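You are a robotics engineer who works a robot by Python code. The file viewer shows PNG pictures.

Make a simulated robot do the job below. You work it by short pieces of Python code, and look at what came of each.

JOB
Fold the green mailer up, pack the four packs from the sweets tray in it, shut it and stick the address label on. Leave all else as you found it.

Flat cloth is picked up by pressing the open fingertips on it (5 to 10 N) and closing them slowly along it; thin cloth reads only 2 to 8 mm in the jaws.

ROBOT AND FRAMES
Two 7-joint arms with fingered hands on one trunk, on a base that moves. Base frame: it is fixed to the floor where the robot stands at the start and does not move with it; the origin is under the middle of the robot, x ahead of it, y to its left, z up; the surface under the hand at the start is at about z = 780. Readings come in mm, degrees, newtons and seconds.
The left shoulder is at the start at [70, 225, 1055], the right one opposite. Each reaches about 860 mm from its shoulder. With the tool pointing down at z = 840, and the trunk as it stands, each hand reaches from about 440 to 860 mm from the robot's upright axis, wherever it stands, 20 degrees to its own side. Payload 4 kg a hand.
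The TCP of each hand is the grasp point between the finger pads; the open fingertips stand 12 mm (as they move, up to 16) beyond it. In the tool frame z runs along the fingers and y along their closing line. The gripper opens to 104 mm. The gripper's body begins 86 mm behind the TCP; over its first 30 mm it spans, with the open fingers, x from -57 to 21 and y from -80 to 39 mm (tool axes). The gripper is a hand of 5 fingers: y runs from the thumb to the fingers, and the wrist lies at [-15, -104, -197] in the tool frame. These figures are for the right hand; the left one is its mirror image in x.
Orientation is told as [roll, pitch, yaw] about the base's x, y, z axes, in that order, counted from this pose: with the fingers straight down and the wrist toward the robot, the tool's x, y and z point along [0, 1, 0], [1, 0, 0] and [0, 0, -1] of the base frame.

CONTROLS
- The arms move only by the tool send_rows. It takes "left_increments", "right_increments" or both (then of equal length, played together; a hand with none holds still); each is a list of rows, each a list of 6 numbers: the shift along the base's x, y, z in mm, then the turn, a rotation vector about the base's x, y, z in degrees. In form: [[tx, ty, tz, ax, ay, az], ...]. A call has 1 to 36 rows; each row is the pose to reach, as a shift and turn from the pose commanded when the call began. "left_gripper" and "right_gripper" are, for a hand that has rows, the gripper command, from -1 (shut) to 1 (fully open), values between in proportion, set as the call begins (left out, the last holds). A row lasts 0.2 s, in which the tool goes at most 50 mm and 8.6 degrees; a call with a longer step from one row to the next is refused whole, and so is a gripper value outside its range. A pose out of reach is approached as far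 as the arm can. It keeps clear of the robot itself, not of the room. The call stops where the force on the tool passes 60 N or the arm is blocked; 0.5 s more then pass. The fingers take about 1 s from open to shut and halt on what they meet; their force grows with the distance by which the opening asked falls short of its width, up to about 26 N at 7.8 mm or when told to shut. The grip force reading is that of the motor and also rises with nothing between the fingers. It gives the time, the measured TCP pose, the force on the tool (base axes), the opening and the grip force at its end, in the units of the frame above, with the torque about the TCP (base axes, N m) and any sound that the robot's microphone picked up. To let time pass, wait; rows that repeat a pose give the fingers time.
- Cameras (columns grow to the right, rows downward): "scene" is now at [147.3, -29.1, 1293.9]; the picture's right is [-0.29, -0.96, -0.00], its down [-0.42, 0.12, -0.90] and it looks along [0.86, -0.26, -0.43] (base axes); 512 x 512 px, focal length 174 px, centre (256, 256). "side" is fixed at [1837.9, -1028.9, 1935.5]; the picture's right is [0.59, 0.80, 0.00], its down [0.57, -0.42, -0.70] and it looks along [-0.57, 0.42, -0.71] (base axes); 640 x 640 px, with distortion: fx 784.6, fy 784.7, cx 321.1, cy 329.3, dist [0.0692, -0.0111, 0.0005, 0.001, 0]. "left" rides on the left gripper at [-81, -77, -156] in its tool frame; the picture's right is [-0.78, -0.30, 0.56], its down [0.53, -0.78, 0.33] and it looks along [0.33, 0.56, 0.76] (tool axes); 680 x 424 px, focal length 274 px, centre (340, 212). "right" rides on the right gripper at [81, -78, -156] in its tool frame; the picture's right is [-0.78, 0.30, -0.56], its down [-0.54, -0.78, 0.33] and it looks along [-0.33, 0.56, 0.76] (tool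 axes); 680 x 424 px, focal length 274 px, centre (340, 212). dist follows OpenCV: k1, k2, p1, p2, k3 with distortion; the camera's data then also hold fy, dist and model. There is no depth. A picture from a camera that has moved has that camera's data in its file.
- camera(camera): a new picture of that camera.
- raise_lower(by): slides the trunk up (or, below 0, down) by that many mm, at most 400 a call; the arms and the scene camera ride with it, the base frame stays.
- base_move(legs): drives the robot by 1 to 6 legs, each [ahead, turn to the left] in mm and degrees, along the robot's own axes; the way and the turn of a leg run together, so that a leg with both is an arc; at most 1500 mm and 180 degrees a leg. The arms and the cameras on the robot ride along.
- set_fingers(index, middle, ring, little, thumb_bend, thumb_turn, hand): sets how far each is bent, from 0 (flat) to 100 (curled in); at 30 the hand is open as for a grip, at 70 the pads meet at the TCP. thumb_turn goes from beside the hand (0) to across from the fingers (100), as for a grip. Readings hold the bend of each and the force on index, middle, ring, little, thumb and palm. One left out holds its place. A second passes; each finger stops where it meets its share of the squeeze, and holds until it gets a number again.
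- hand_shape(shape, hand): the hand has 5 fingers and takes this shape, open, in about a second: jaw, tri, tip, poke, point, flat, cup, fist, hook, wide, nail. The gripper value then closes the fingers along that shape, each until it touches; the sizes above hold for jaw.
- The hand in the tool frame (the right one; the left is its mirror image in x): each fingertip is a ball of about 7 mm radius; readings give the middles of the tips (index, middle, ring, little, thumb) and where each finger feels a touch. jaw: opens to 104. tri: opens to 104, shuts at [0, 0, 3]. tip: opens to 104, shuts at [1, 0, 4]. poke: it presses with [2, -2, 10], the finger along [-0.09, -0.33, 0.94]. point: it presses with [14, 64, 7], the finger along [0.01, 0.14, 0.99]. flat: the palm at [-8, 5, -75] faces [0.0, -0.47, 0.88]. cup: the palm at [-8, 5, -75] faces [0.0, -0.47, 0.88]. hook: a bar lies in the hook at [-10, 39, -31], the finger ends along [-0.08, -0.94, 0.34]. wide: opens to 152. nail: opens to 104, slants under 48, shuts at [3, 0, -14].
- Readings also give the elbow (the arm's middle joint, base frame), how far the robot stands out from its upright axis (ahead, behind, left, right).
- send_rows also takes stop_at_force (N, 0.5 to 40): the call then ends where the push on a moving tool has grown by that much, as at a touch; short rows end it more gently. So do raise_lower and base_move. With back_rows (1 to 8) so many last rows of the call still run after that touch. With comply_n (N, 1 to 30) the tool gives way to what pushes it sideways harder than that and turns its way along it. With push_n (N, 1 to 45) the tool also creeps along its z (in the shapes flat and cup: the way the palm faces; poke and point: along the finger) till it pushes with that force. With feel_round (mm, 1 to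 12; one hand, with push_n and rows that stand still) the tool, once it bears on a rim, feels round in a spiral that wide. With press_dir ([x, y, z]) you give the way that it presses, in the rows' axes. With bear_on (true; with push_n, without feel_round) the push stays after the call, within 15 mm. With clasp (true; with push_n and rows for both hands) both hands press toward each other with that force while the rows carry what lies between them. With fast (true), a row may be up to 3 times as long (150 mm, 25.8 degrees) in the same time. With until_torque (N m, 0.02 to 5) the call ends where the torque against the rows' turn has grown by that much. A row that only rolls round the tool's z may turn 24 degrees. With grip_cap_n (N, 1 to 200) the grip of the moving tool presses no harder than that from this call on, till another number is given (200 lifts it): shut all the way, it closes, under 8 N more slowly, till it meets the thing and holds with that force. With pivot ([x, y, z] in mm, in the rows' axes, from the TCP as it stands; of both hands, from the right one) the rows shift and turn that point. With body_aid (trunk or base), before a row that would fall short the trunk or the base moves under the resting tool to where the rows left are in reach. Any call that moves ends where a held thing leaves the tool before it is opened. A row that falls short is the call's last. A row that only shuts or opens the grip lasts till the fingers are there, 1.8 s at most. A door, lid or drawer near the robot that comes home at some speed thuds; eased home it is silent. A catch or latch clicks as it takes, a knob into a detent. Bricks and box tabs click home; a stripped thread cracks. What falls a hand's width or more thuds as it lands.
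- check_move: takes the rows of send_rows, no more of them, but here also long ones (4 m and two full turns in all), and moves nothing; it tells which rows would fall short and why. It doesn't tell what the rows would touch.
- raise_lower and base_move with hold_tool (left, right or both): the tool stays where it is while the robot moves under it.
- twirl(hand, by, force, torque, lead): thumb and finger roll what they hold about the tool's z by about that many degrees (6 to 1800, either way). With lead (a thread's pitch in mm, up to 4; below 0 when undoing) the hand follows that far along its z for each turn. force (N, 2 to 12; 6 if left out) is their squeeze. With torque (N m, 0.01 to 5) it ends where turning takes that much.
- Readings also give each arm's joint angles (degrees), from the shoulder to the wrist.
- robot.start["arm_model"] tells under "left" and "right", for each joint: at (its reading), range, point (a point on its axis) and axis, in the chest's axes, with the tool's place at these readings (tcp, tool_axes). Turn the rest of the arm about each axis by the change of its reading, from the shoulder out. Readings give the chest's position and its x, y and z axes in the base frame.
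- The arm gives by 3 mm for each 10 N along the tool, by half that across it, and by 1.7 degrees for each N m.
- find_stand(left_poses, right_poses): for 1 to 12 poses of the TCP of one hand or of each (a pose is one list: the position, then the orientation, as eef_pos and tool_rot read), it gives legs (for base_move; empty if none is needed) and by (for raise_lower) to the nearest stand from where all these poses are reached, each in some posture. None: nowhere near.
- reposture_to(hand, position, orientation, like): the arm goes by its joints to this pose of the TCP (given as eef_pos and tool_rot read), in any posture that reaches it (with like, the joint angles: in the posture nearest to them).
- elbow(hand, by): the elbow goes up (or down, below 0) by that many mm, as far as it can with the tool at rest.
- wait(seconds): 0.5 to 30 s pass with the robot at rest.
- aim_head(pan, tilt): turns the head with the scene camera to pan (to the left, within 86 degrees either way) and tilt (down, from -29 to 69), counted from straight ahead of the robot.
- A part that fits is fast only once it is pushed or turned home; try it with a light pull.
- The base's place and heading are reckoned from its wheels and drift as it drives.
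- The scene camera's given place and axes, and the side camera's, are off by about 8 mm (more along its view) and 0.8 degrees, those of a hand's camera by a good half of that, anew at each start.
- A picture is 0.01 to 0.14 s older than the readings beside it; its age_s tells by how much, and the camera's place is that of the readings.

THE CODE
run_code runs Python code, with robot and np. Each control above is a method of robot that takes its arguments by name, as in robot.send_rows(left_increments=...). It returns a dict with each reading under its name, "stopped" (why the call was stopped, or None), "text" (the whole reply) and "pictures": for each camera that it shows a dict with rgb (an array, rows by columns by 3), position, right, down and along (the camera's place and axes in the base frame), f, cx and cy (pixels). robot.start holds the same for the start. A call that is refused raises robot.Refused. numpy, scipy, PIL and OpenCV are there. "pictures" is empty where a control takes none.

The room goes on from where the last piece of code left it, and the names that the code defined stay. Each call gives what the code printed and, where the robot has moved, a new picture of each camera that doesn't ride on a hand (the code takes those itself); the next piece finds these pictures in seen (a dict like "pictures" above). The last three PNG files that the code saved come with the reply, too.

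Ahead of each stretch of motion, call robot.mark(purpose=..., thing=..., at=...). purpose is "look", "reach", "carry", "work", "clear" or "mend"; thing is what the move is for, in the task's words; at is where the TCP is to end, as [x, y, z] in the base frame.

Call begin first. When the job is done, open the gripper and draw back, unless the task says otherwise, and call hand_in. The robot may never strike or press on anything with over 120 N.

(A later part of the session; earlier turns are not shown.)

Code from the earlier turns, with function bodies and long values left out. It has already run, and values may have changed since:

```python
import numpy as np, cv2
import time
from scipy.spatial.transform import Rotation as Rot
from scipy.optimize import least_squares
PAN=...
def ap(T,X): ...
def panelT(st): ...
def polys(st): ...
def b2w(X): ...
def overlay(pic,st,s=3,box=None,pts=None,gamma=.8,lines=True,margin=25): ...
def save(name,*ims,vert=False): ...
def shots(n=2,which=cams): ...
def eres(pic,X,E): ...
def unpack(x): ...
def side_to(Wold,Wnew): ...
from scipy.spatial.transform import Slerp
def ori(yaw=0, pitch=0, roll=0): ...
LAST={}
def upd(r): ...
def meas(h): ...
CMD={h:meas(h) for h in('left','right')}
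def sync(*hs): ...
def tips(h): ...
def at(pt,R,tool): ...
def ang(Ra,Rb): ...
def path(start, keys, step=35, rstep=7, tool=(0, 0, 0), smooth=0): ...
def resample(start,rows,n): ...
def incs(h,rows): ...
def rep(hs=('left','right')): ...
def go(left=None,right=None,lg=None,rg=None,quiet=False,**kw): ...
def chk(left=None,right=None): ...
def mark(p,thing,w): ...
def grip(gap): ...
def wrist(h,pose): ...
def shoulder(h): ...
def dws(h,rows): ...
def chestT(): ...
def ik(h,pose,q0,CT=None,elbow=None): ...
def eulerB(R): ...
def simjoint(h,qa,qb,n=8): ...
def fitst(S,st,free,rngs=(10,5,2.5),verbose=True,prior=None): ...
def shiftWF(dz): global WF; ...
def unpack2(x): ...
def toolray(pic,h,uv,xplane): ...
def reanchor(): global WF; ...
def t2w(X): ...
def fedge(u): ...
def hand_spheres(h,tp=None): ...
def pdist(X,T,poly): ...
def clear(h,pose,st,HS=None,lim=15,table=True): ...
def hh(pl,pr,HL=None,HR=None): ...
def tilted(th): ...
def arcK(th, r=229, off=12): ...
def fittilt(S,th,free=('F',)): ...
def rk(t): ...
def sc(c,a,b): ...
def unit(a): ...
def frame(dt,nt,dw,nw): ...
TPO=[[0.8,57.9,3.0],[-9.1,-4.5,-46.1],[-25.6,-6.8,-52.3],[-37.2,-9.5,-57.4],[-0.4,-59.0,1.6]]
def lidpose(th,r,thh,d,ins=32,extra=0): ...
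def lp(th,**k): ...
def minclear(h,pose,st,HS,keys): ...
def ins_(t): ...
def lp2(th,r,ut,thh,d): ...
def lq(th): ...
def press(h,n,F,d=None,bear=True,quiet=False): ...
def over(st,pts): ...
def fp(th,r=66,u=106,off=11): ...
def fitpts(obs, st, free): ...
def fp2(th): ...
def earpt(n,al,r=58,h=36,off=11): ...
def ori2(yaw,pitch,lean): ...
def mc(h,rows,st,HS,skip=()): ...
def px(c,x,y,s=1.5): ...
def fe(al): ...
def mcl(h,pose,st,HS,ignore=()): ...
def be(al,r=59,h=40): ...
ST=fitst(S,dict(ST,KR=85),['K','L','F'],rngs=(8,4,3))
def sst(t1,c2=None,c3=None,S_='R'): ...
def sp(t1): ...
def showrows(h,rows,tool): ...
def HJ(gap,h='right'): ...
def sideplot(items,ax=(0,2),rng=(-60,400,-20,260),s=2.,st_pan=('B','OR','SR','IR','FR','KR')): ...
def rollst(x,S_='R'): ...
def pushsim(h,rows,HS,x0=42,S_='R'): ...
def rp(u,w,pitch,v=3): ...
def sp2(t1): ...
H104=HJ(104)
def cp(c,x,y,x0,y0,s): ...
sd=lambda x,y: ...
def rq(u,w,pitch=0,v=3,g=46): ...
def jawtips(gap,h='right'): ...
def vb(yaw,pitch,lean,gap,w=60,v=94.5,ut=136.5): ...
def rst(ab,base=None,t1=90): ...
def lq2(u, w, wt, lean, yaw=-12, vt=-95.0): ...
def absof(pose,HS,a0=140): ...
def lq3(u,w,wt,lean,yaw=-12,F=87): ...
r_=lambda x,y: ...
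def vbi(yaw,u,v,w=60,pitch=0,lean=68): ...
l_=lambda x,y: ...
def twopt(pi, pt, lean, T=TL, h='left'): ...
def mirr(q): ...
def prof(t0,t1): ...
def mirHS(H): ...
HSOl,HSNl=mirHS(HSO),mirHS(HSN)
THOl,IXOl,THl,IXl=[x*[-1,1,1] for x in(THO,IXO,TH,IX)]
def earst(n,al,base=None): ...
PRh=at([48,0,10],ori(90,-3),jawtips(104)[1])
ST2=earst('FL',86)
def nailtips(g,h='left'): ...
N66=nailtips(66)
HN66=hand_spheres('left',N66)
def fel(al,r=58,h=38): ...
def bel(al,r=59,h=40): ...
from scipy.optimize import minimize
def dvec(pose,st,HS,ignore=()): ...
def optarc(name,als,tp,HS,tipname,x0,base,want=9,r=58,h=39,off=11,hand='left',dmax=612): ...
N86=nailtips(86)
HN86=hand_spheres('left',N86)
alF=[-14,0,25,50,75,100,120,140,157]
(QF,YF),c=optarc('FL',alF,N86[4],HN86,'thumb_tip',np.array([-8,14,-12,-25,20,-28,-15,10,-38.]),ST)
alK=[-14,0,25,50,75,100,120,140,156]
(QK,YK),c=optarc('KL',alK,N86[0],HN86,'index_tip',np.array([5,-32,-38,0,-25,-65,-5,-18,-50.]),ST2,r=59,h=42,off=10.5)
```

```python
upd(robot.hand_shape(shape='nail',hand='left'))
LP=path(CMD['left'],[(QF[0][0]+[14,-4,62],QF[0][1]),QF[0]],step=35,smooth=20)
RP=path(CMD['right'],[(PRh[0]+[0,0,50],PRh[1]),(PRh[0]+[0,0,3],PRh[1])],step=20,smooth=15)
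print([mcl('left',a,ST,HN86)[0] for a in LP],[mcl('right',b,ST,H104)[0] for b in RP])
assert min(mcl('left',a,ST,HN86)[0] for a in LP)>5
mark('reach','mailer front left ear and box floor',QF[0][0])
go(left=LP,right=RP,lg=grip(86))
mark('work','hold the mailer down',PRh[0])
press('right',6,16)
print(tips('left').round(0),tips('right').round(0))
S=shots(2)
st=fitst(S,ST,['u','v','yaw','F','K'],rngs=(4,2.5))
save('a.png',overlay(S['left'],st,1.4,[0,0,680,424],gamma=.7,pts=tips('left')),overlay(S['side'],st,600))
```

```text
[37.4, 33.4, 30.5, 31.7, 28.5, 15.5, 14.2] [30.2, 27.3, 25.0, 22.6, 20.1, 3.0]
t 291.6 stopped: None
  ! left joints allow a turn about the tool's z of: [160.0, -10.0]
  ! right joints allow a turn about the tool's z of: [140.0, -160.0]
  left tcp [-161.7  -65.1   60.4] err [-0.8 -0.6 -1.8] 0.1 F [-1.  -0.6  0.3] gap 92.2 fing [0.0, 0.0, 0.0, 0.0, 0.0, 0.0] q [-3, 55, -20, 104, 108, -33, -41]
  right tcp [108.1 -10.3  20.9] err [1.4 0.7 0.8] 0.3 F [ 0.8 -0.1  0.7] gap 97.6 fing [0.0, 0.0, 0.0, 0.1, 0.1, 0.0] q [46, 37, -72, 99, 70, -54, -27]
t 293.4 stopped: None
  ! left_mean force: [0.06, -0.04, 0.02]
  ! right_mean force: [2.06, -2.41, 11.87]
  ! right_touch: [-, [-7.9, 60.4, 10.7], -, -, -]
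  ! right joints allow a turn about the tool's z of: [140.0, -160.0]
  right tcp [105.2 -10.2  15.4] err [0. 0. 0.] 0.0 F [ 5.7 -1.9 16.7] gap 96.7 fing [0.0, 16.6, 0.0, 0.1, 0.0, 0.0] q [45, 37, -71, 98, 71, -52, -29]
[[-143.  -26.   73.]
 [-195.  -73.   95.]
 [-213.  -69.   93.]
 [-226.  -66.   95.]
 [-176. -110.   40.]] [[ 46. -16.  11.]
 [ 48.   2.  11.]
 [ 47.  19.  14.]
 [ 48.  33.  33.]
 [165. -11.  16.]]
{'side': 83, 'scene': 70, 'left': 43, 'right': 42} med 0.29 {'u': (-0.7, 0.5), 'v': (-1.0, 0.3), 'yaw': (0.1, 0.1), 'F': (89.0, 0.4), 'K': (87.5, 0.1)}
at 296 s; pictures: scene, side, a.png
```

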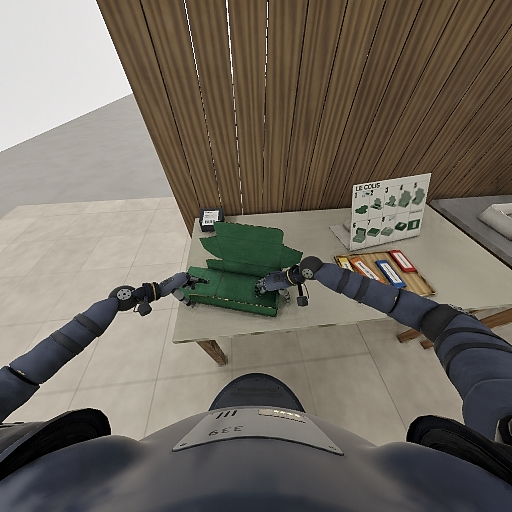

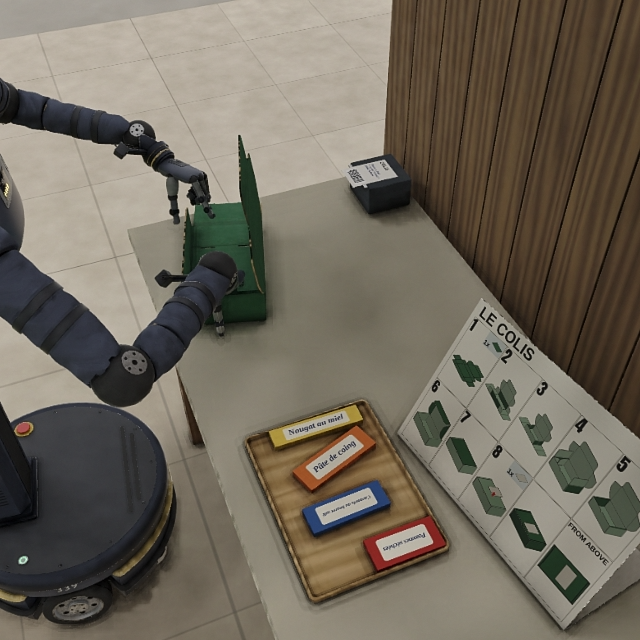

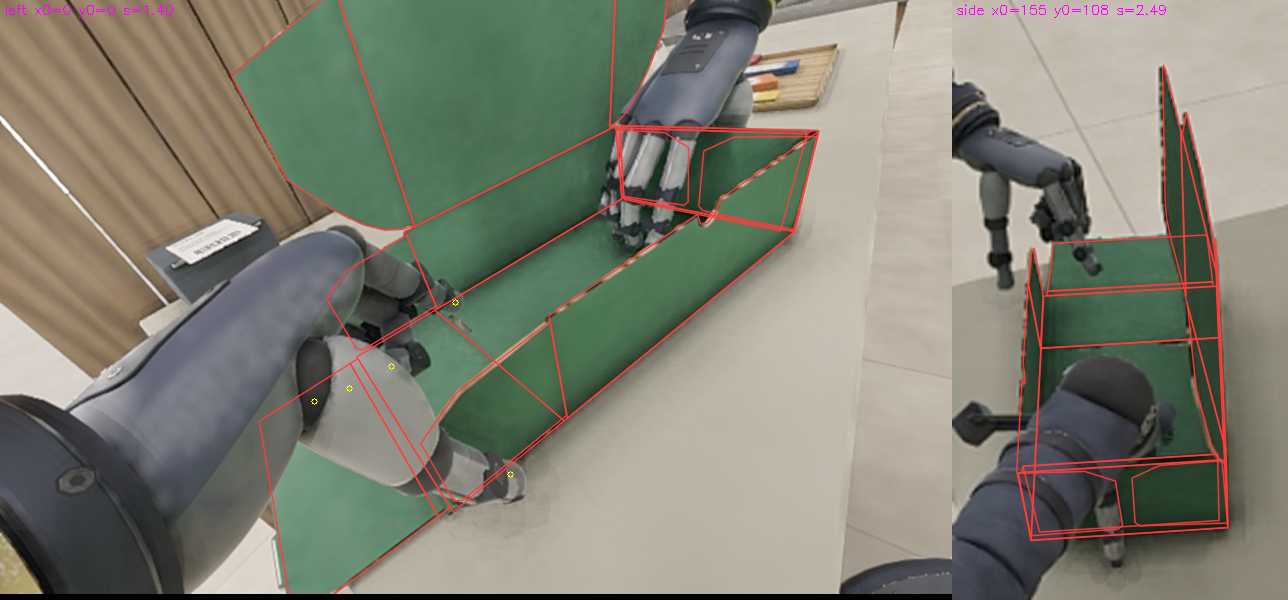

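```python
def plan(h,start,goal,st,HS,vias,want=12,other=None,extra=None,n=22,dmax=618,tool=(0,0,0),nfev=25):
    # smooth B-spline through control poses, pushed clear of the box / other hand
    from scipy.interpolate import BSpline
    ctrl=[start]+list(vias)+[goal];m=len(ctrl);k=min(3,m-1)
    kn=np.r_[[0]*k,np.linspace(0,1,m-k+1),[1]*k];tt=np.linspace(0,1,n+1);Bm=BSpline(kn,np.eye(m),k)(tt)
    Rm=Slerp([0,1],Rot.from_matrix([start[1],goal[1]]))(.5).as_matrix();tool=np.array(tool,float)
    X0=np.array([np.r_[p+R@tool,Rot.from_matrix(R@Rm.T).as_rotvec(degrees=True)] for p,R in ctrl])
    T=panelT(st);N,C,r=HS
    if other is not None:Xo=other[0][0]+other[1][1]@other[0][1].T;ro=other[1][2];Xo,ro=Xo[::2],ro[::2]
    def dist(q):
        X=q[0]+C@q[1].T;d=np.hypot(np.maximum(X[:,2],0),offtable(X))-r
        for kk in PAN:d=np.minimum(d,pdist(X,T[kk],PAN[kk][3])-r)
        if other is not None:d=np.minimum(d,(np.linalg.norm(X[:,None]-Xo,axis=2)-ro).min(1)-r)
        if extra is not None:d=np.minimum(d,extra(X)-r)
        return d
    def poses(x):
        X=X0.copy();X[1:-1]=x.reshape(-1,6);Y=Bm@X;Rs=Rot.from_rotvec(Y[:,3:],degrees=True).as_matrix()@Rm
        return [(y[:3]-R@tool,R) for y,R in zip(Y,Rs)],Y
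    d0,d1=dist(start),dist(goal)
    def f(x):
        Q,Y=poses(x);res=[]
        for t,q in zip(tt[1:-1],Q[1:-1]):
            w_=np.minimum(want,np.minimum(d0+t*want*6,d1+(1-t)*want*6));v=np.maximum(0,w_-dist(q));res+=[np.sqrt((v**2).max()+.05*(v**2).sum()),.5*max(0,dws(h,[q])[0]-dmax)]
        D=np.diff(Y,axis=0)*[1,1,1,2.5,2.5,2.5]
        return np.r_[res,.06*D.ravel()]
    s=least_squares(f,X0[1:-1].ravel(),diff_step=None,x_scale=5,max_nfev=nfev,jac=lambda x:numjac(f,x))
    Q,_=poses(s.x);print('clear',[int(dist(q).min()) for q in Q],'dws',dws(h,Q).max());return Q[1:]
def numjac(f,x,e=.7):
    f0=f(x);return np.stack([(f(x+e*np.eye(len(x))[i])-f0)/e for i in range(len(x))],1)
def offtable(X):
    a,b,c=t2w([[-274,-217,0],[190,-160,0],[-345,335,0]]);nf=unit([b[1]-a[1],-(b[0]-a[0]),0]);ne=unit([-(c[1]-a[1]),c[0]-a[0],0])
    return np.hypot(np.maximum(0,(X-a)@nf),np.maximum(0,(X-a)@ne))
t0=time.time()
upF=(QF[-1][0]+[-6,6,48],QF[-1][1])
Tr=plan('left',upF,QK[0],ST2,HN86,[(upF[0]+[-70,0,10],ori2(-30,5,-42)),(np.array([-240,20,90.]),ori2(0,-15,-52)),(QK[0][0]+[-55,10,8],QK[0][1])],other=(meas('right'),H104))
print(time.time()-t0)
for q in Tr[::2]:print(q[0].round(0),(q[0]+q[1]@N86[0]).round(0))
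print([mcl('left',(QF[-1][0]+np.array([-6,6,48])*f,QF[-1][1]),earst('FL',a),HN86) for f,a in((.3,150),(.6,145),(1,120),(1,100),(1,86))])
```

```text
clear [4, 8, 11, 12, 11, 13, 15, 17, 14, 11, 15, 20, 20, 17, 16, 15, 15, 15, 14, 12, 11, 13, 8] dws 604
50.13708829879761
[-63.  -6. 106.] [-34.  34. 114.]
[-90.  -7. 107.] [-65.  36. 114.]
[-119.   -6.  105.] [-97.  39. 110.]
[-147.   -2.  101.] [-126.   43.  103.]
[-173.    3.   97.] [-153.   49.   96.]
[-193.   12.   94.] [-174.   58.   91.]
[-207.   23.   93.] [-191.   70.   90.]
[-215.   34.   93.] [-200.   82.   88.]
[-215.   46.   90.] [-203.   94.   85.]
[-210.   55.   83.] [-199.  103.   75.]
[-198.   61.   68.] [-187.  108.   57.]
[(-3.9, 'thumb_tip', 'FL'), (-6.2, 'thumb_tip', 'FL'), (4.5, 'palm', 'DL'), (4.5, 'palm', 'DL'), (4.5, 'palm', 'DL')]
at 296 s; pictures: none, as the robot has not moved
```

```python
A1=path(CMD['left'],QF[1:],step=22,rstep=6,tool=N86[4],smooth=6)
A2=path(A1[-1],[(QF[-1][0]+[-20,2,42],QF[-1][1])]+[(q[0]+[0,-6*(i<4),0],q[1]) for i,q in enumerate(Tr[3:])],step=36,smooth=6)
print(len(A1),len(A2),[mcl('left',q,ST2,HN86)[0] for q in A2])
mark('work','mailer front left ear',A1[-1][0])
go(left=A1,quiet=True);print(LAST['stopped'],tips('left')[4].round(0),LAST['left_finger forces'])
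assert not LAST['stopped']
mark('reach','mailer back left ear',A2[-1][0])
go(left=A2)
S=shots(2)
st=fitst(S,ST2,['u','v','yaw','FL'],rngs=(6,3))
save('a.png',overlay(S['left'],st,1.4,[0,0,680,424],gamma=.7,pts=tips('left')),overlay(S['right'],st,1.4,[0,0,680,424],gamma=.7,pts=tips('left')))
save('b.png',overlay(S['scene'],st,700),overlay(S['side'],st,700))
```

```text
9 9 [11.2, 12.9, 10.7, 20.9, 13.7, 20.7, 15.6, 11.6, 8.6]
None [-73. -52.  42.] [0.1, 0.1, 0.1, 0.0, 0.7, 0.1]
t 301.8 stopped: None
  ! right_touch: [-, [-8.2, 62.1, 10.7], -, -, -]
  ! left joints allow a turn about the tool's z of: [20.0, -100.0]
  left tcp [-192.4   61.1   57.9] err [-2.1 -0.5  1. ] 0.5 F [ 0.5 -0.5 -0.1] gap 88.8 fing [0.0, 0.2, 0.0, 0.0, 0.0, 0.0] q [42, 34, -39, 48, 109, -72, -11]
{'side': 37, 'scene': 78, 'left': 36, 'right': 31} med 0.41 {'u': (-0.5, 0.5), 'v': (0.1, 0.2), 'yaw': (0.3, 0.1), 'FL': (85.2, 3.1)}
at 304 s; pictures: scene, side, a.png, b.png
```

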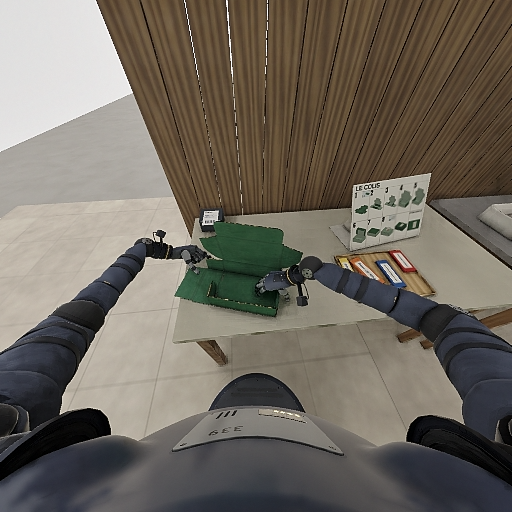

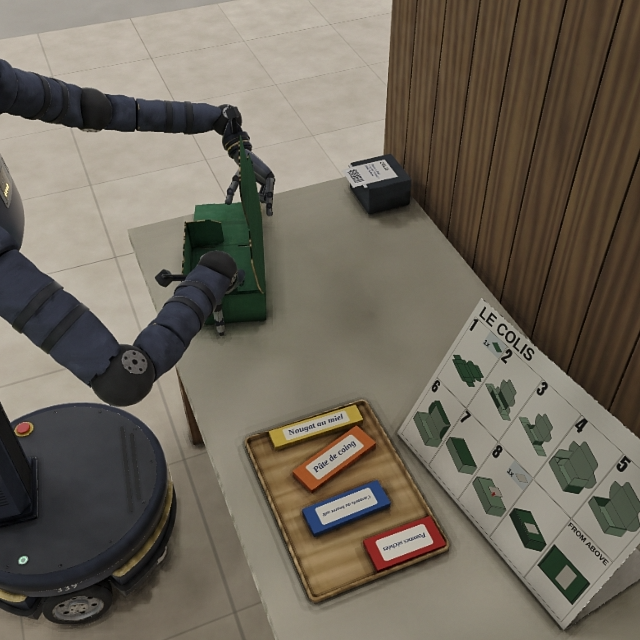

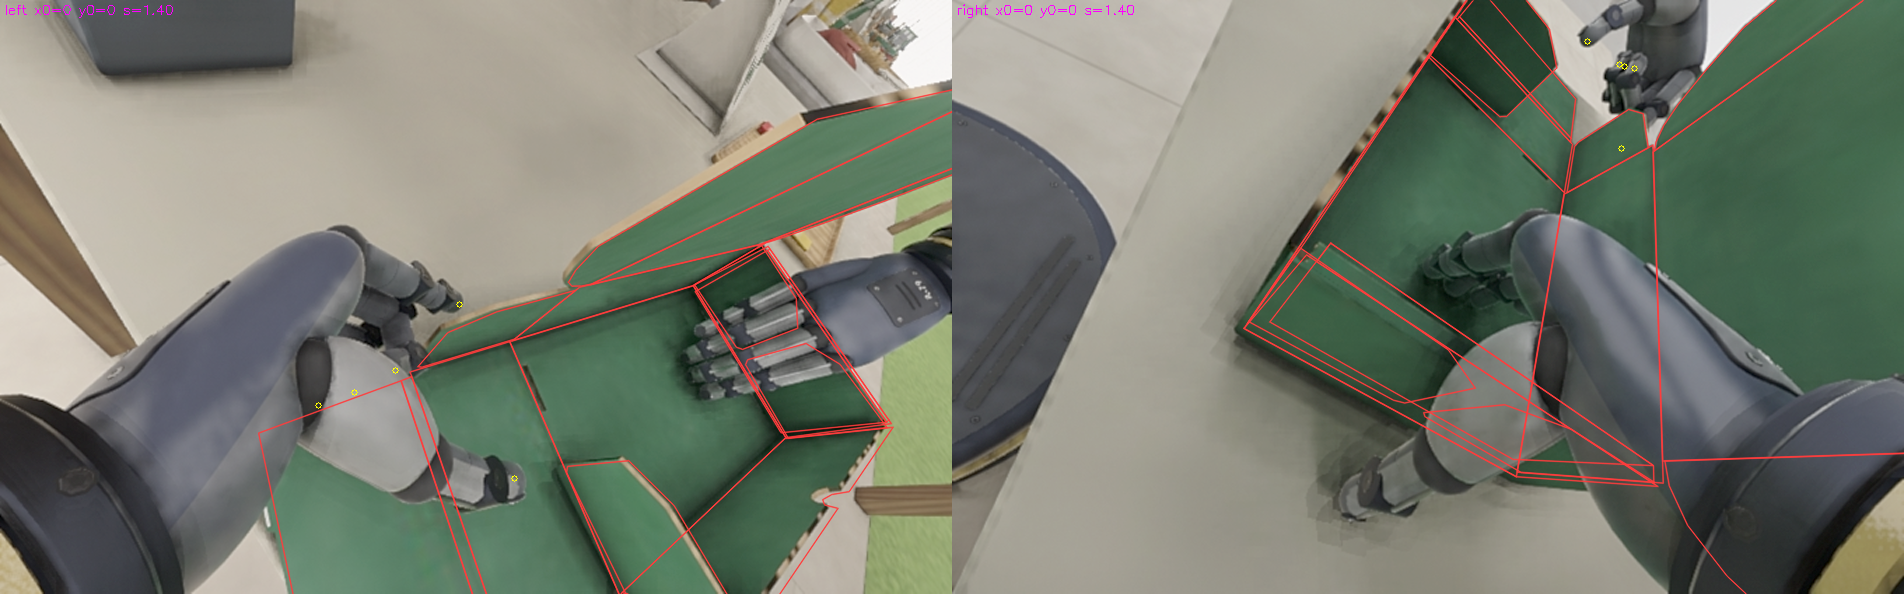

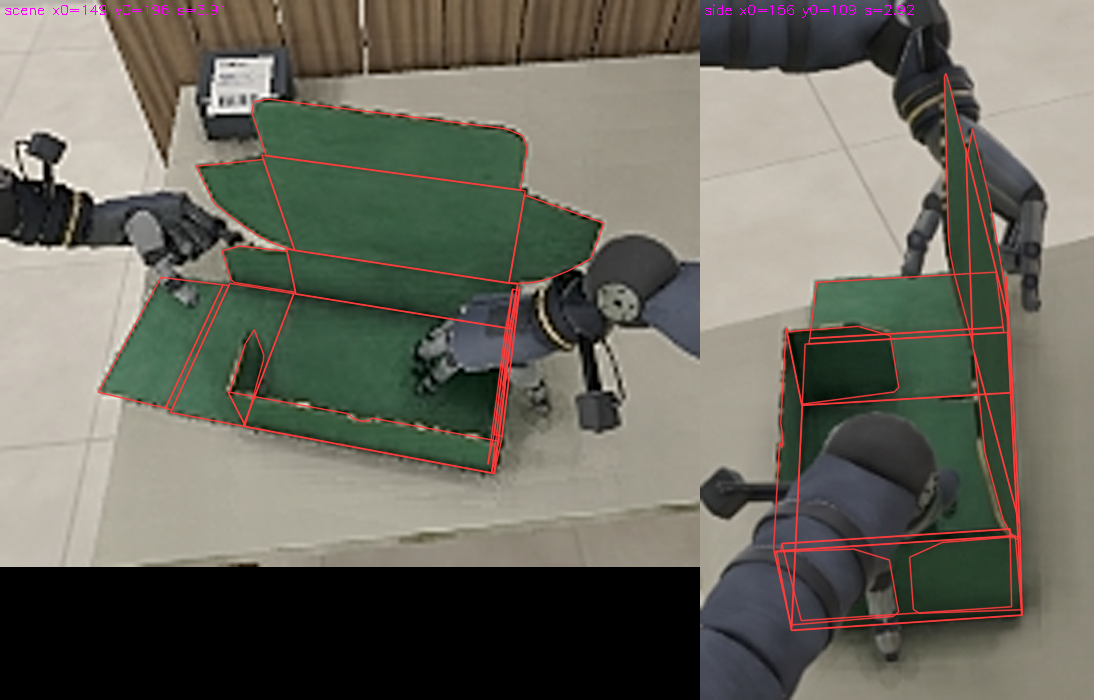

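```python
ST['FL']=85.;ST3=earst('KL',84)
def spl(t1):
    st=sst(t1,S_='L');pt=ap(panelT(st)['IL'],[-np.interp(t1,[0,8,30,90],[275,275,273,272]),np.interp(t1,[0,5,15],[-63,-62,-55]),-11.5])
    return at(pt,ori(-np.interp(t1,[0,90],[45,66]),np.interp(t1,[0,15,90],[32,29,6])),THl)
ST0=dict(ST);ST.update(KL=84.)
for t in(0,4,10,20,40,60,75):print(t,(spl(t)[0]+spl(t)[1]@THl).round(0),{k:v for k,v in clear('left',spl(t),sst(t,S_='L'),HSNl,10,table=False).items()},dws('left',[spl(t)]))
q0=spl(0);X=q0[0]+HSNl[1]@q0[1].T;print('table',(np.hypot(np.maximum(X[:,2],0),offtable(X))-HSNl[2]).min())
preL=(q0[0]+[-24,-20,-5],q0[1]);print(clear('left',preL,ST,HSNl,table=False))
B1=path(CMD['left'],QK[1:-1]+[(QK[-1][0]*.85+QK[-2][0]*.15,QK[-1][1])],step=22,rstep=6,tool=N86[0],smooth=6)
B2=path(B1[-1],[QK[-2],QK[-3],QK[-4],(QK[-5][0]+[-12,-6,4],QK[-5][1]),(np.array([-245,-40,70.]),ori2(-28,8,-22)),(preL[0]+[0,0,40],preL[1]),preL],step=34,smooth=8)
print([mcl('left',q,ST,HN86 if i<4 else HSNl)[:3:2] for i,q in enumerate(B2)])
r=robot.check_move(left_increments=incs('left',B1+B2));print(r['text'])
```

```text
0 [-275.  -63.   -8.] {('thumb_tip', 'IL'): 1, ('thumb', 'IL'): 6, ('index_tip', 'IL'): 9} [529]
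4 [-276.  -62.    6.] {('thumb_tip', 'IL'): 1, ('thumb', 'IL'): 7, ('ring', 'IL'): 10} [521]
10 [-274.  -58.   27.] {('thumb_tip', 'IL'): 1, ('ring', 'IL'): 8, ('thumb', 'IL'): 9, ('ring_tip', 'IL'): 9} [510]
20 [-266.  -55.   54.] {('thumb_tip', 'IL'): 1, ('ring', 'IL'): 6, ('ring_tip', 'IL'): 7} [493]
40 [-239.  -55.   99.] {('thumb_tip', 'IL'): 1, ('ring', 'IL'): 3, ('ring_tip', 'IL'): 4, ('middle', 'IL'): 8, ('middle_tip', 'IL'): 9} [458]
60 [-199.  -55.  131.] {('thumb_tip', 'IL'): 1, ('ring', 'IL'): 2, ('ring_tip', 'IL'): 3, ('middle', 'IL'): 6, ('middle_tip', 'IL'): 7} [427]
75 [-164.  -55.  146.] {('thumb_tip', 'IL'): 1, ('ring', 'IL'): 2, ('ring_tip', 'IL'): 3, ('middle', 'IL'): 5, ('middle_tip', 'IL'): 6, ('little', 'IL'): 10} [410]
table 9.24995776282028
{('index_tip', 'IL'): 4, ('middle', 'IL'): 8, ('middle_tip', 'IL'): 9, ('thumb_tip', 'IL'): 13}
[(-8.5, 'KL'), (-7.9, 'KL'), (-4.5, 'KL'), (-8.1, 'KL'), (18.7, 'DL'), (28.8, 'DL'), (41.6, 'DL'), (52.7, 'DL'), (61.9, 'DL'), (71.9, 'DL'), (67.2, 'IL'), (56.8, 'IL'), (46.3, 'IL'), (35.8, 'IL'), (26.4, 'IL'), (14.4, 'IL'), (4.0, 'IL')]
every row is in reach
left fingertips at the last pose, as now bent (base frame): [[445.0, -358.0, 787.0], [375.0, -365.0, 806.0], [364.0, -351.0, 811.0], [357.0, -341.0, 816.0], [364.0, -377.0, 738.0]]
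at 307 s; pictures: scene, side
```

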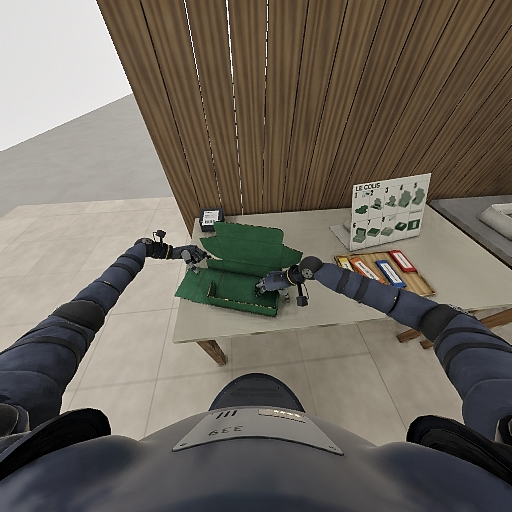

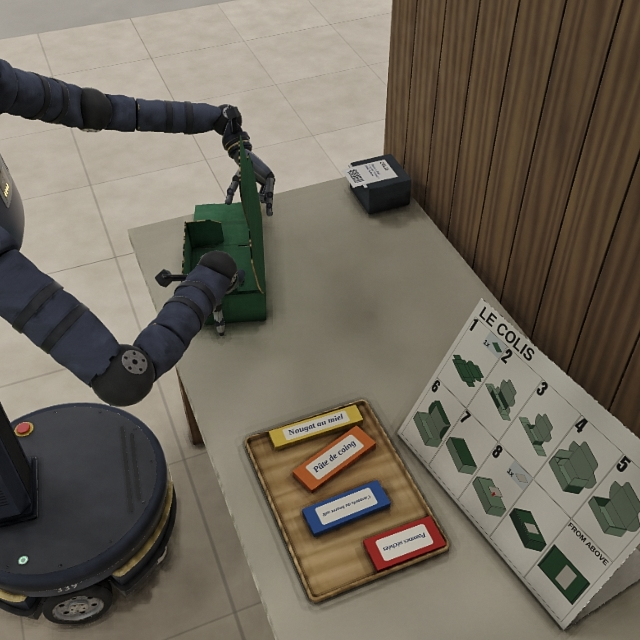

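```python
preL=(q0[0]+[-24,-20,-3],q0[1]);B2[-1]=preL
mark('work','mailer back left ear',B1[-1][0])
go(left=B1+B2[:5],quiet=True);print(LAST['stopped'])
assert not LAST['stopped']
mark('reach','mailer left side wall',preL[0])
go(left=B2[5:],lg=grip(40))
print(tips('left').round(0))
S=shots(2)
st=fitst(S,ST,['u','v','yaw','FL','KL'],rngs=(6,3))
e0,e1=t2w([[-274,-217,0],[-345,335,0]]);E_=e0+(e1-e0)*np.linspace(0.1,.7,25)[:,None];E_[:,2]=0
save('a.png',overlay(S['left'],st,1.4,[0,0,680,424],gamma=.7,pts=np.vstack([tips('left'),E_])),overlay(S['right'],st,1.4,[0,0,680,424],gamma=.7))
save('b.png',overlay(S['scene'],st,700),overlay(S['side'],st,700))
```

```text
None
t 313.9 stopped: None
  ! right_touch: [-, [-7.9, 61.8, 10.8], -, -, -]
  ! left joints allow a turn about the tool's z of: [110.0, -80.0]
  left tcp [-278.9  -60.9   -9.7] err [-0.9 -1.  -0.6] 0.2 F [ 0.  -0.8  0.4] gap 40.2 fing [0.0, 0.0, 0.0, 0.1, 0.1, 0.1] q [1, 48, -14, 74, 129, -54, -101]
[[-268.  -51.   16.]
 [-305.  -74.   28.]
 [-322.  -68.   34.]
 [-332.  -64.   37.]
 [-300.  -85.  -12.]]
{'side': 107, 'scene': 105, 'left': 28, 'right': 39} med 0.43 {'u': (-0.7, 0.5), 'v': (0.1, 0.2), 'yaw': (0.1, 0.1), 'FL': (86.4, 3.0), 'KL': (75.8, 2.2)}
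at 316 s; pictures: scene, side, a.png, b.png
```

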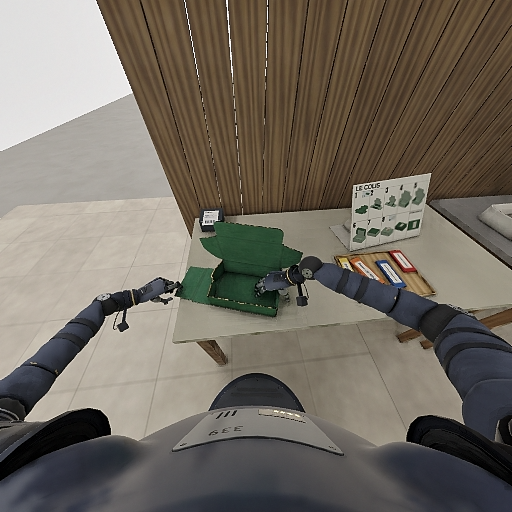

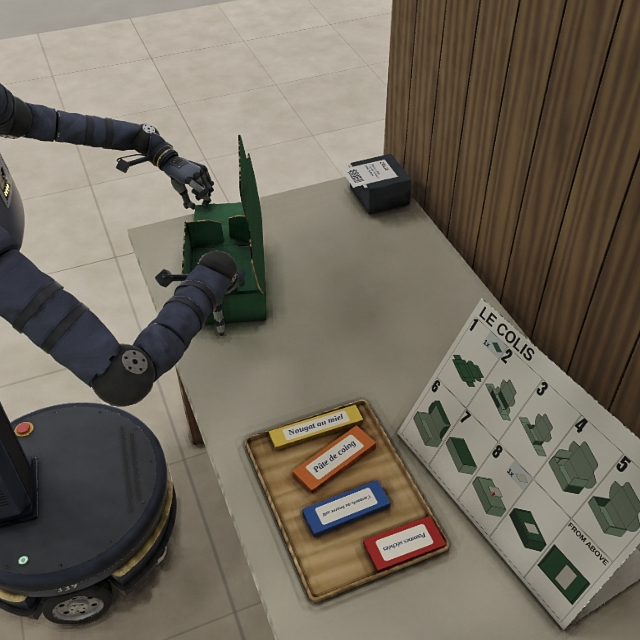

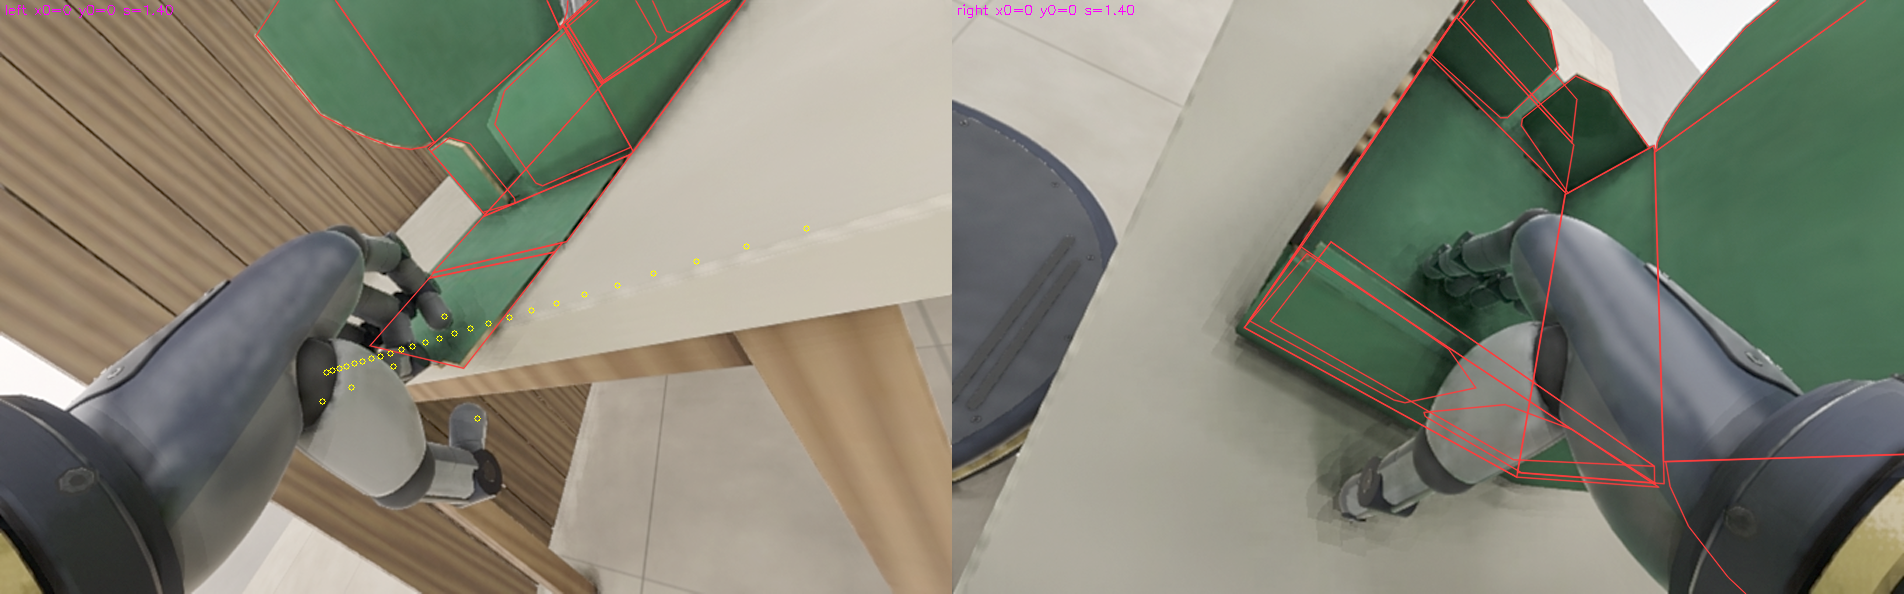

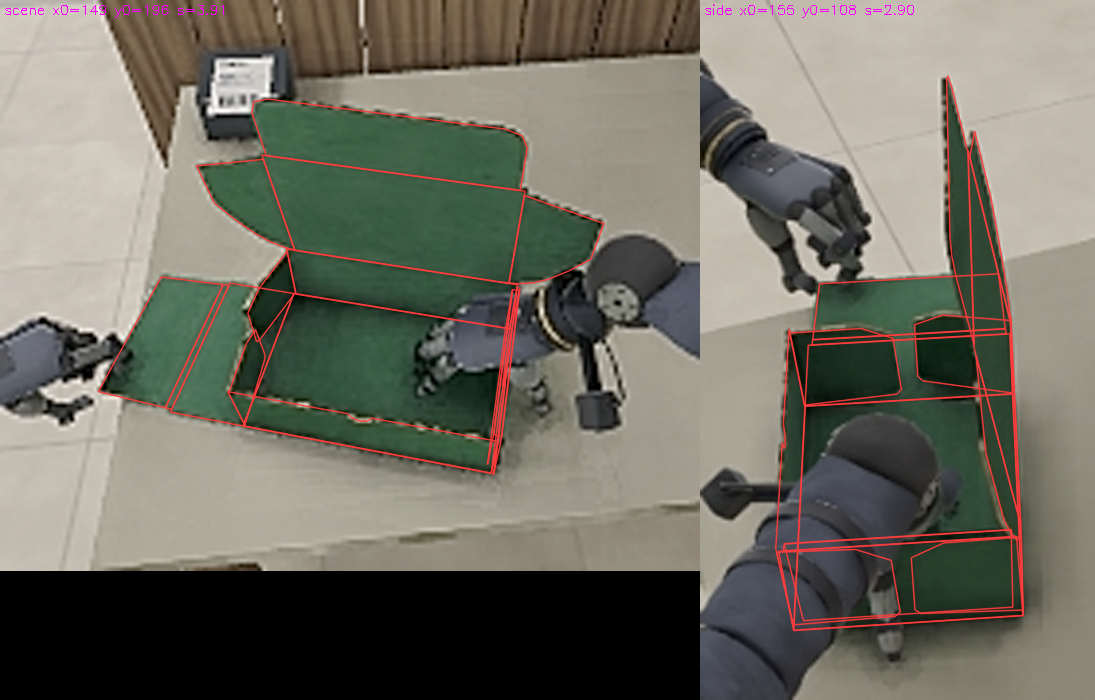

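```python
S=shots(3)
save('a.png',overlay(S['left'],st,5,[290,10,480,180],gamma=.7,lines=False),overlay(S['right'],st,5,[320,0,510,150],gamma=.6,lines=False))
save('b.png',overlay(S['scene'],st,12,[195,260,245,320],gamma=.7,lines=False),overlay(S['side'],st,10,[175,200,265,270],gamma=.7,lines=False))
```

```text
at 322 s; pictures: a.png, b.png
```

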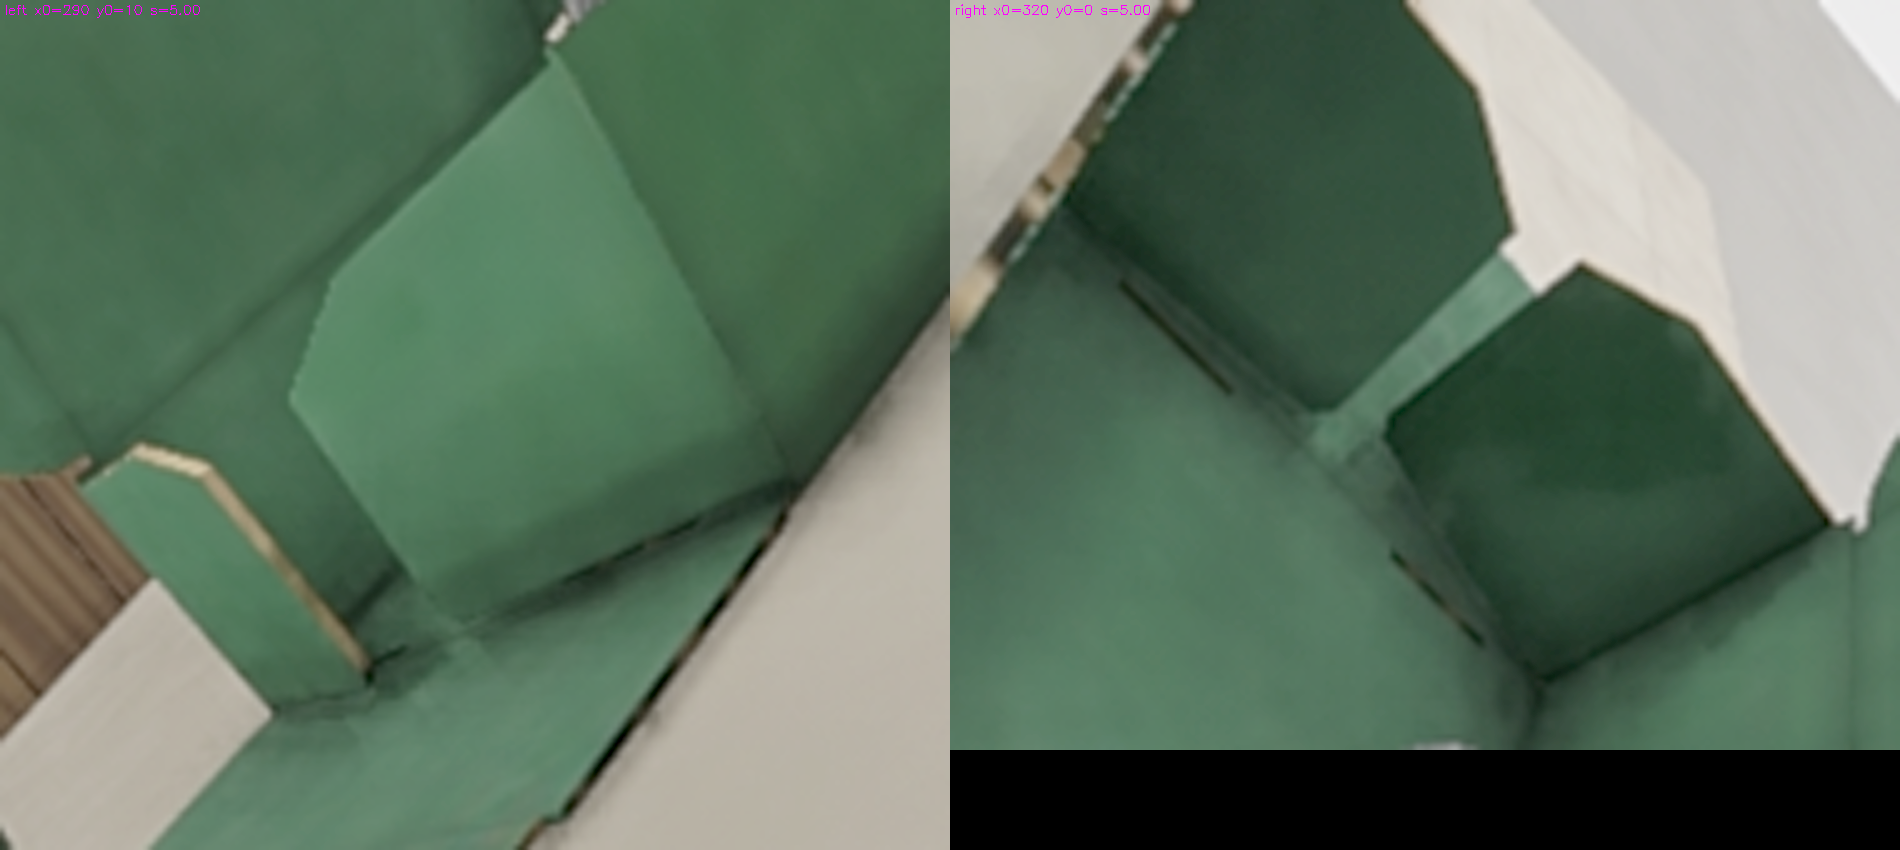

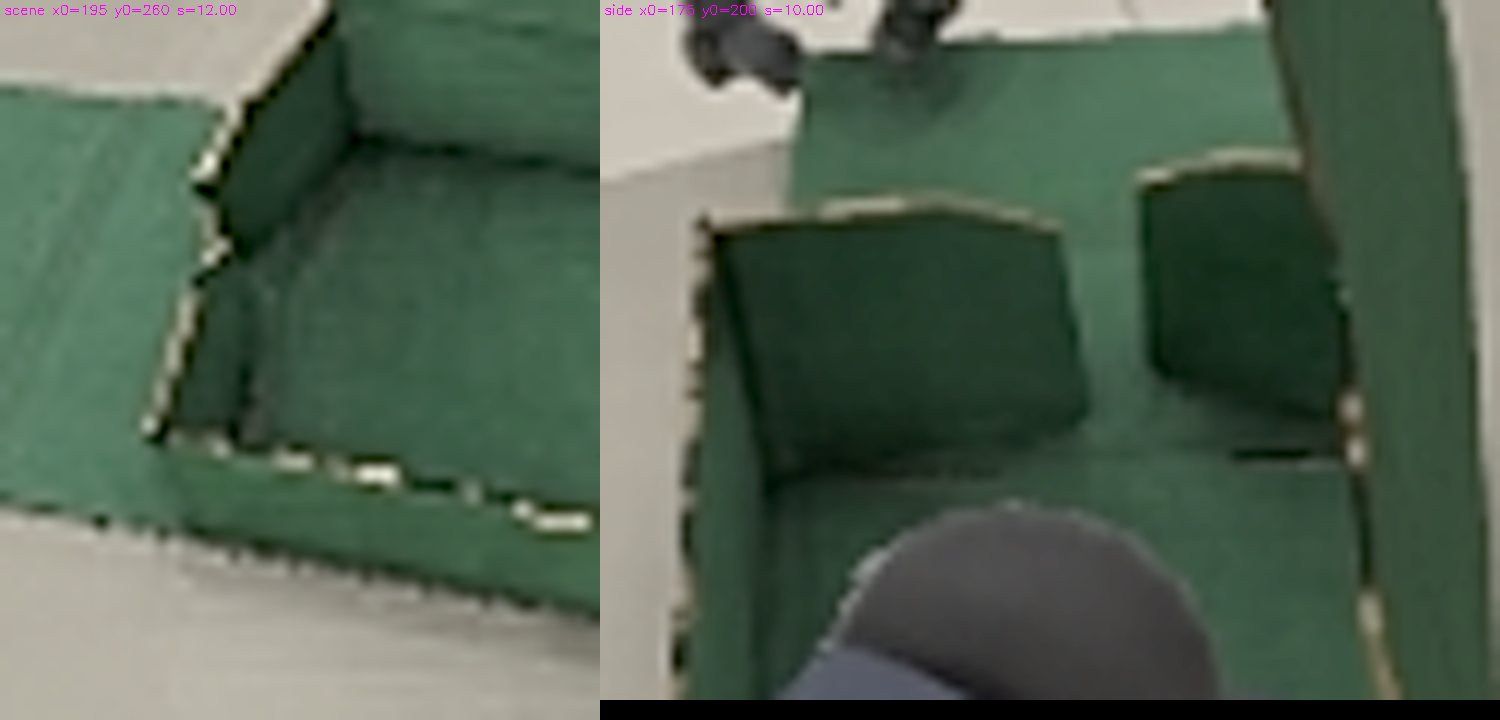

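```python
l_=lambda x,y:cp('left',x,y,290,10,5);r_=lambda x,y:cp('right',x-950,y,320,0,5)
obs=[(*l_(290,398),'FL',(-200,-140,-3)),(*l_(331,280),'FL',(-177,-153,-3)),(*l_(548,62),'FL',(-123,-156.5,-3)),(*l_(795,485),'FL',(-123,-85,-3)),(*l_(207,470),'KL',(-200,140)),(*l_(137,448),'KL',(-177,153)),(*l_(368,672),'KL',(-200,89)),(*l_(80,486),'KL',(-123,156.5,-3)),
(*r_(1515,232),'FL',(-200,-140,0)),(*r_(1477,88),'FL',(-177,-153)),(*r_(1581,263),'KL',(-200,140)),(*r_(1697,325),'KL',(-177,153)),(*r_(1386,425),'KL',(-200,89)),(*r_(1830,520),'KL',(-123,156.5)),(*r_(1542,682),'KL',(-123,85,0))]
st=fitpts(obs,dict(ST),['FL','KL','F','K','u','v','w'])
for k,v in polys(st).items():
    if k in('FL','KL'):print(k,v.round(1).tolist())
```

```text
{'FL': 84.0, 'KL': 73.6, 'F': 88.1, 'K': 87.9, 'u': -0.8, 'v': -0.1, 'w': 3.5} res [ 1.4  1.2  0.5  0.3  2.5  0.4 -0.4 -0.4  1.1  1.   1.1  0.4  0.5 -0.4
 -0.2  2.   0.3 -0.2  2.7  0.3 -0.1  0.  -0.3 -2.1  1.1 -1.8  2.4  0.2
  1.6  0.9]
FL [[-123.8, -82.2, 6.5], [-131.4, -9.6, 8.9], [-131.9, -5.8, 13.1], [-131.9, -7.5, 64.0], [-129.4, -30.8, 76.3], [-123.8, -84.6, 78.0]]
KL [[-123.8, 82.0, 6.5], [-144.4, 12.0, 9.1], [-145.5, 8.3, 13.2], [-145.5, 10.2, 64.2], [-139.0, 32.8, 76.4], [-123.8, 84.7, 77.9]]
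at 322 s; pictures: none, as the robot has not moved
```

```python
ST.update(FL=84.,KL=73.6,F=88.1,K=87.9)
out=[]
for yw in(-10,0,10,20,30):
  for p in(-30,-20,-10,0):
    for ln in(30,40,50,60):
        q=at(earpt('KL',166,58,44,10.5),ori2(yw,p,-ln),N86[0]);c=clear('left',q,earst('KL',166),HN86,10)
        out.append((min([v+3*(k==('index','KL')) for k,v in c.items() if k!=('index_tip','KL')]+[10]),yw,p,ln,c))
for o in sorted(out,key=lambda x:-x[0])[:8]:print(o)
```

```text
(7, 30, 0, 30, {('index_tip', 'KL'): 0, ('index', 'KL'): 4})
(6, 20, 0, 30, {('index_tip', 'KL'): 0, ('index', 'KL'): 3, ('little', 'FL'): 9})
(4, 10, 0, 30, {('index_tip', 'KL'): 0, ('index', 'KL'): 1, ('little_tip', 'FL'): 8, ('little', 'FL'): 8})
(4, 20, -10, 40, {('index_tip', 'KL'): 0, ('index', 'KL'): 1, ('little_tip', 'FL'): 5, ('little', 'FL'): 8})
(4, 30, -10, 30, {('index_tip', 'KL'): 0, ('index', 'KL'): 1})
(3, 30, -20, 40, {('index_tip', 'KL'): 0, ('index', 'KL'): 0, ('little', 'FL'): 9})
(2, 0, 0, 30, {('index', 'KL'): -1, ('index_tip', 'KL'): 0, ('little_tip', 'FL'): 4, ('little', 'FL'): 4})
(2, 10, -10, 40, {('index', 'KL'): -1, ('index_tip', 'KL'): 0, ('little_tip', 'FL'): 2, ('little', 'FL'): 3})
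at 322 s; pictures: none, as the robot has not moved
```

```python
def bel2(al,off=10.5):
    t=[60,110,166];return at(earpt('KL',al,58,44,off),ori2(np.interp(al,t,[-5,5,20]),np.interp(al,t,[-8,-8,0]),-np.interp(al,t,[42,40,30])),N86[0])
for al in(60,74,90,110,130,150,166):print(al,clear('left',bel2(al),earst('KL',max(al,73.6)),HN86,10),hh(bel2(al),meas('right'),HN86,H104)[0])
mid_=(np.array([-240,-42,72.]),ori2(-26,12,-22))
C0=path(CMD['left'],[(preL[0]+[0,0,42],preL[1]),mid_,bel2(60,16)],step=38,smooth=12)
C1=path(C0[-1],[bel2(a) for a in(74,90,110,130,150,166)],step=24,rstep=6,tool=N86[0],smooth=5)
C2=path(C1[-1],[bel2(a) for a in(150,130,110,92)]+[bel2(80,18)],step=30,rstep=6,tool=N86[0],smooth=5)
C3=path(C2[-1],[mid_,(preL[0]+[0,0,40],preL[1]),preL],step=36,smooth=12)
print([mcl('left',q,ST,HSNl if i<2 else HN86)[0] for i,q in enumerate(C0)],[mcl('left',q,earst('KL',88),HSNl if i>1 else HN86)[0] for i,q in enumerate(C3)])
```

```text
60 {} 185
74 {('index_tip', 'KL'): 1} 172
90 {('index_tip', 'KL'): 0, ('thumb_tip', 'FL'): 8} 157
110 {('thumb_tip', 'FL'): -8, ('thumb', 'FL'): -7, ('thumb', 'F'): -3, ('thumb_tip', 'F'): -2, ('middle', 'FL'): 1, ('index_tip', 'KL'): 1, ('middle_tip', 'FL'): 2, ('index', 'KL'): 10} 136
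130 {('ring', 'FL'): -9, ('ring_tip', 'FL'): -8, ('thumb', 'F'): -1, ('index_tip', 'KL'): 0, ('thumb_tip', 'F'): 1, ('middle_tip', 'FL'): 5, ('little', 'FL'): 5, ('little_tip', 'FL'): 6, ('middle', 'FL'): 7, ('index', 'KL'): 7} 118
150 {('little', 'FL'): -4, ('little_tip', 'FL'): -2, ('index_tip', 'KL'): 0, ('index', 'KL'): 4} 96
166 {('index_tip', 'KL'): 0, ('index', 'KL'): 3, ('little', 'FL'): 9} 72
[19.0, 31.0, 20.3, 30.3, 41.2, 49.4, 49.0, 39.5, 29.5, 19.2] [32.2, 48.3, 66.6, 68.6, 61.7, 50.8, 40.0, 29.8, 17.9, 6.0]
at 322 s; pictures: none, as the robot has not moved
```

```python
def bel2(al,off=10.5):
    t=[60,100,125,145,166];return at(earpt('KL',al,58,43,off),ori2(np.interp(al,t,[-10,-10,-7,-2,12]),np.interp(al,t,[-22,-28,-26,-18,-3]),-np.interp(al,t,[42,41,39,37,31])),N86[0])
for al in(60,74,90,110,130,145,156,166):print(al,clear('left',bel2(al),earst('KL',max(al,73.6)),HN86,10))
mid_=(np.array([-235,-38,72.]),ori2(-28,5,-22))
C0=path(CMD['left'],[(preL[0]+[0,0,42],preL[1]),mid_,bel2(60,16)],step=38,smooth=12)
C1=path(C0[-1],[bel2(a) for a in(74,90,110,130,145,156,166)],step=24,rstep=6,tool=N86[0],smooth=5)
C2=path(C1[-1],[bel2(a) for a in(156,145,130,110,92)]+[bel2(80,18)],step=30,rstep=7,tool=N86[0],smooth=5)
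C3=path(C2[-1],[mid_,(preL[0]+[0,0,40],preL[1]),preL],step=36,smooth=12)
print([mcl('left',q,ST,HSNl if i<2 else HN86)[0] for i,q in enumerate(C0)],[mcl('left',q,earst('KL',88),HSNl if i>1 else HN86)[0] for i,q in enumerate(C3)],len(C0+C1),len(C2),len(C3))
```

```text
60 {}
74 {('index_tip', 'KL'): 0}
90 {('index_tip', 'KL'): 0, ('index', 'KL'): 7}
110 {('index_tip', 'KL'): 1, ('index', 'KL'): 2, ('palm', 'DL'): 10}
130 {('thumb_tip', 'FL'): -5, ('index', 'KL'): -2, ('index_tip', 'KL'): -1, ('palm', 'DL'): 8}
145 {('index', 'KL'): -3, ('index_tip', 'KL'): -2, ('ring', 'FL'): 5, ('thumb', 'FL'): 6, ('ring_tip', 'FL'): 6, ('thumb_tip', 'FL'): 7}
156 {('little', 'FL'): -3, ('little_tip', 'FL'): -2, ('index', 'KL'): -1, ('index_tip', 'KL'): 0, ('ring', 'FL'): 9, ('ring_tip', 'FL'): 9}
166 {('index_tip', 'KL'): 0, ('index', 'KL'): 0, ('little_tip', 'FL'): 8, ('little', 'FL'): 8}
[18.6, 30.5, 19.4, 29.0, 39.6, 50.7, 51.4, 42.0, 34.4, 27.0, 19.2] [28.6, 41.6, 51.7, 62.3, 69.8, 59.8, 49.4, 39.1, 29.3, 17.6, 6.0] 21 8 11
at 322 s; pictures: none, as the robot has not moved
```

```python
ST.update(KL=73.6);al2=[60,74,90,110,125,140,153,165]
(Q2,Y2),c=optarc('KL',al2,N86[0],HN86,'index_tip',np.array([-10,-22,-42,-12,-32,-38,8,-6,-32.]),ST,r=58,h=47,off=10.5,want=6);print(c)
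for a,q,y in zip(al2,Q2,Y2):print(a,y.round(0),clear('left',q,earst('KL',max(a,73.6)),HN86,8))
```

```text
90.17996575334358
60 [-18. -25. -52.] {}
74 [-17. -27. -53.] {('index_tip', 'KL'): 1}
90 [-15. -28. -53.] {('index_tip', 'KL'): 0}
110 [-11. -26. -51.] {('index_tip', 'KL'): 1, ('index', 'KL'): 4}
125 [ -7. -23. -48.] {('index_tip', 'KL'): 1, ('index', 'KL'): 2, ('thumb_tip', 'FL'): 3}
140 [ -2. -17. -43.] {('index', 'KL'): 0, ('thumb_tip', 'FL'): 1, ('index_tip', 'KL'): 1, ('thumb', 'FL'): 3, ('ring', 'FL'): 4, ('ring_tip', 'FL'): 5}
153 [  3. -12. -37.] {('index', 'KL'): -1, ('index_tip', 'KL'): 0, ('little', 'FL'): 1, ('little_tip', 'FL'): 2, ('ring', 'FL'): 5, ('ring_tip', 'FL'): 6}
165 [  8.  -5. -32.] {('index', 'KL'): -1, ('index_tip', 'KL'): 0, ('little', 'FL'): 5, ('little_tip', 'FL'): 6}
at 322 s; pictures: none, as the robot has not moved
```

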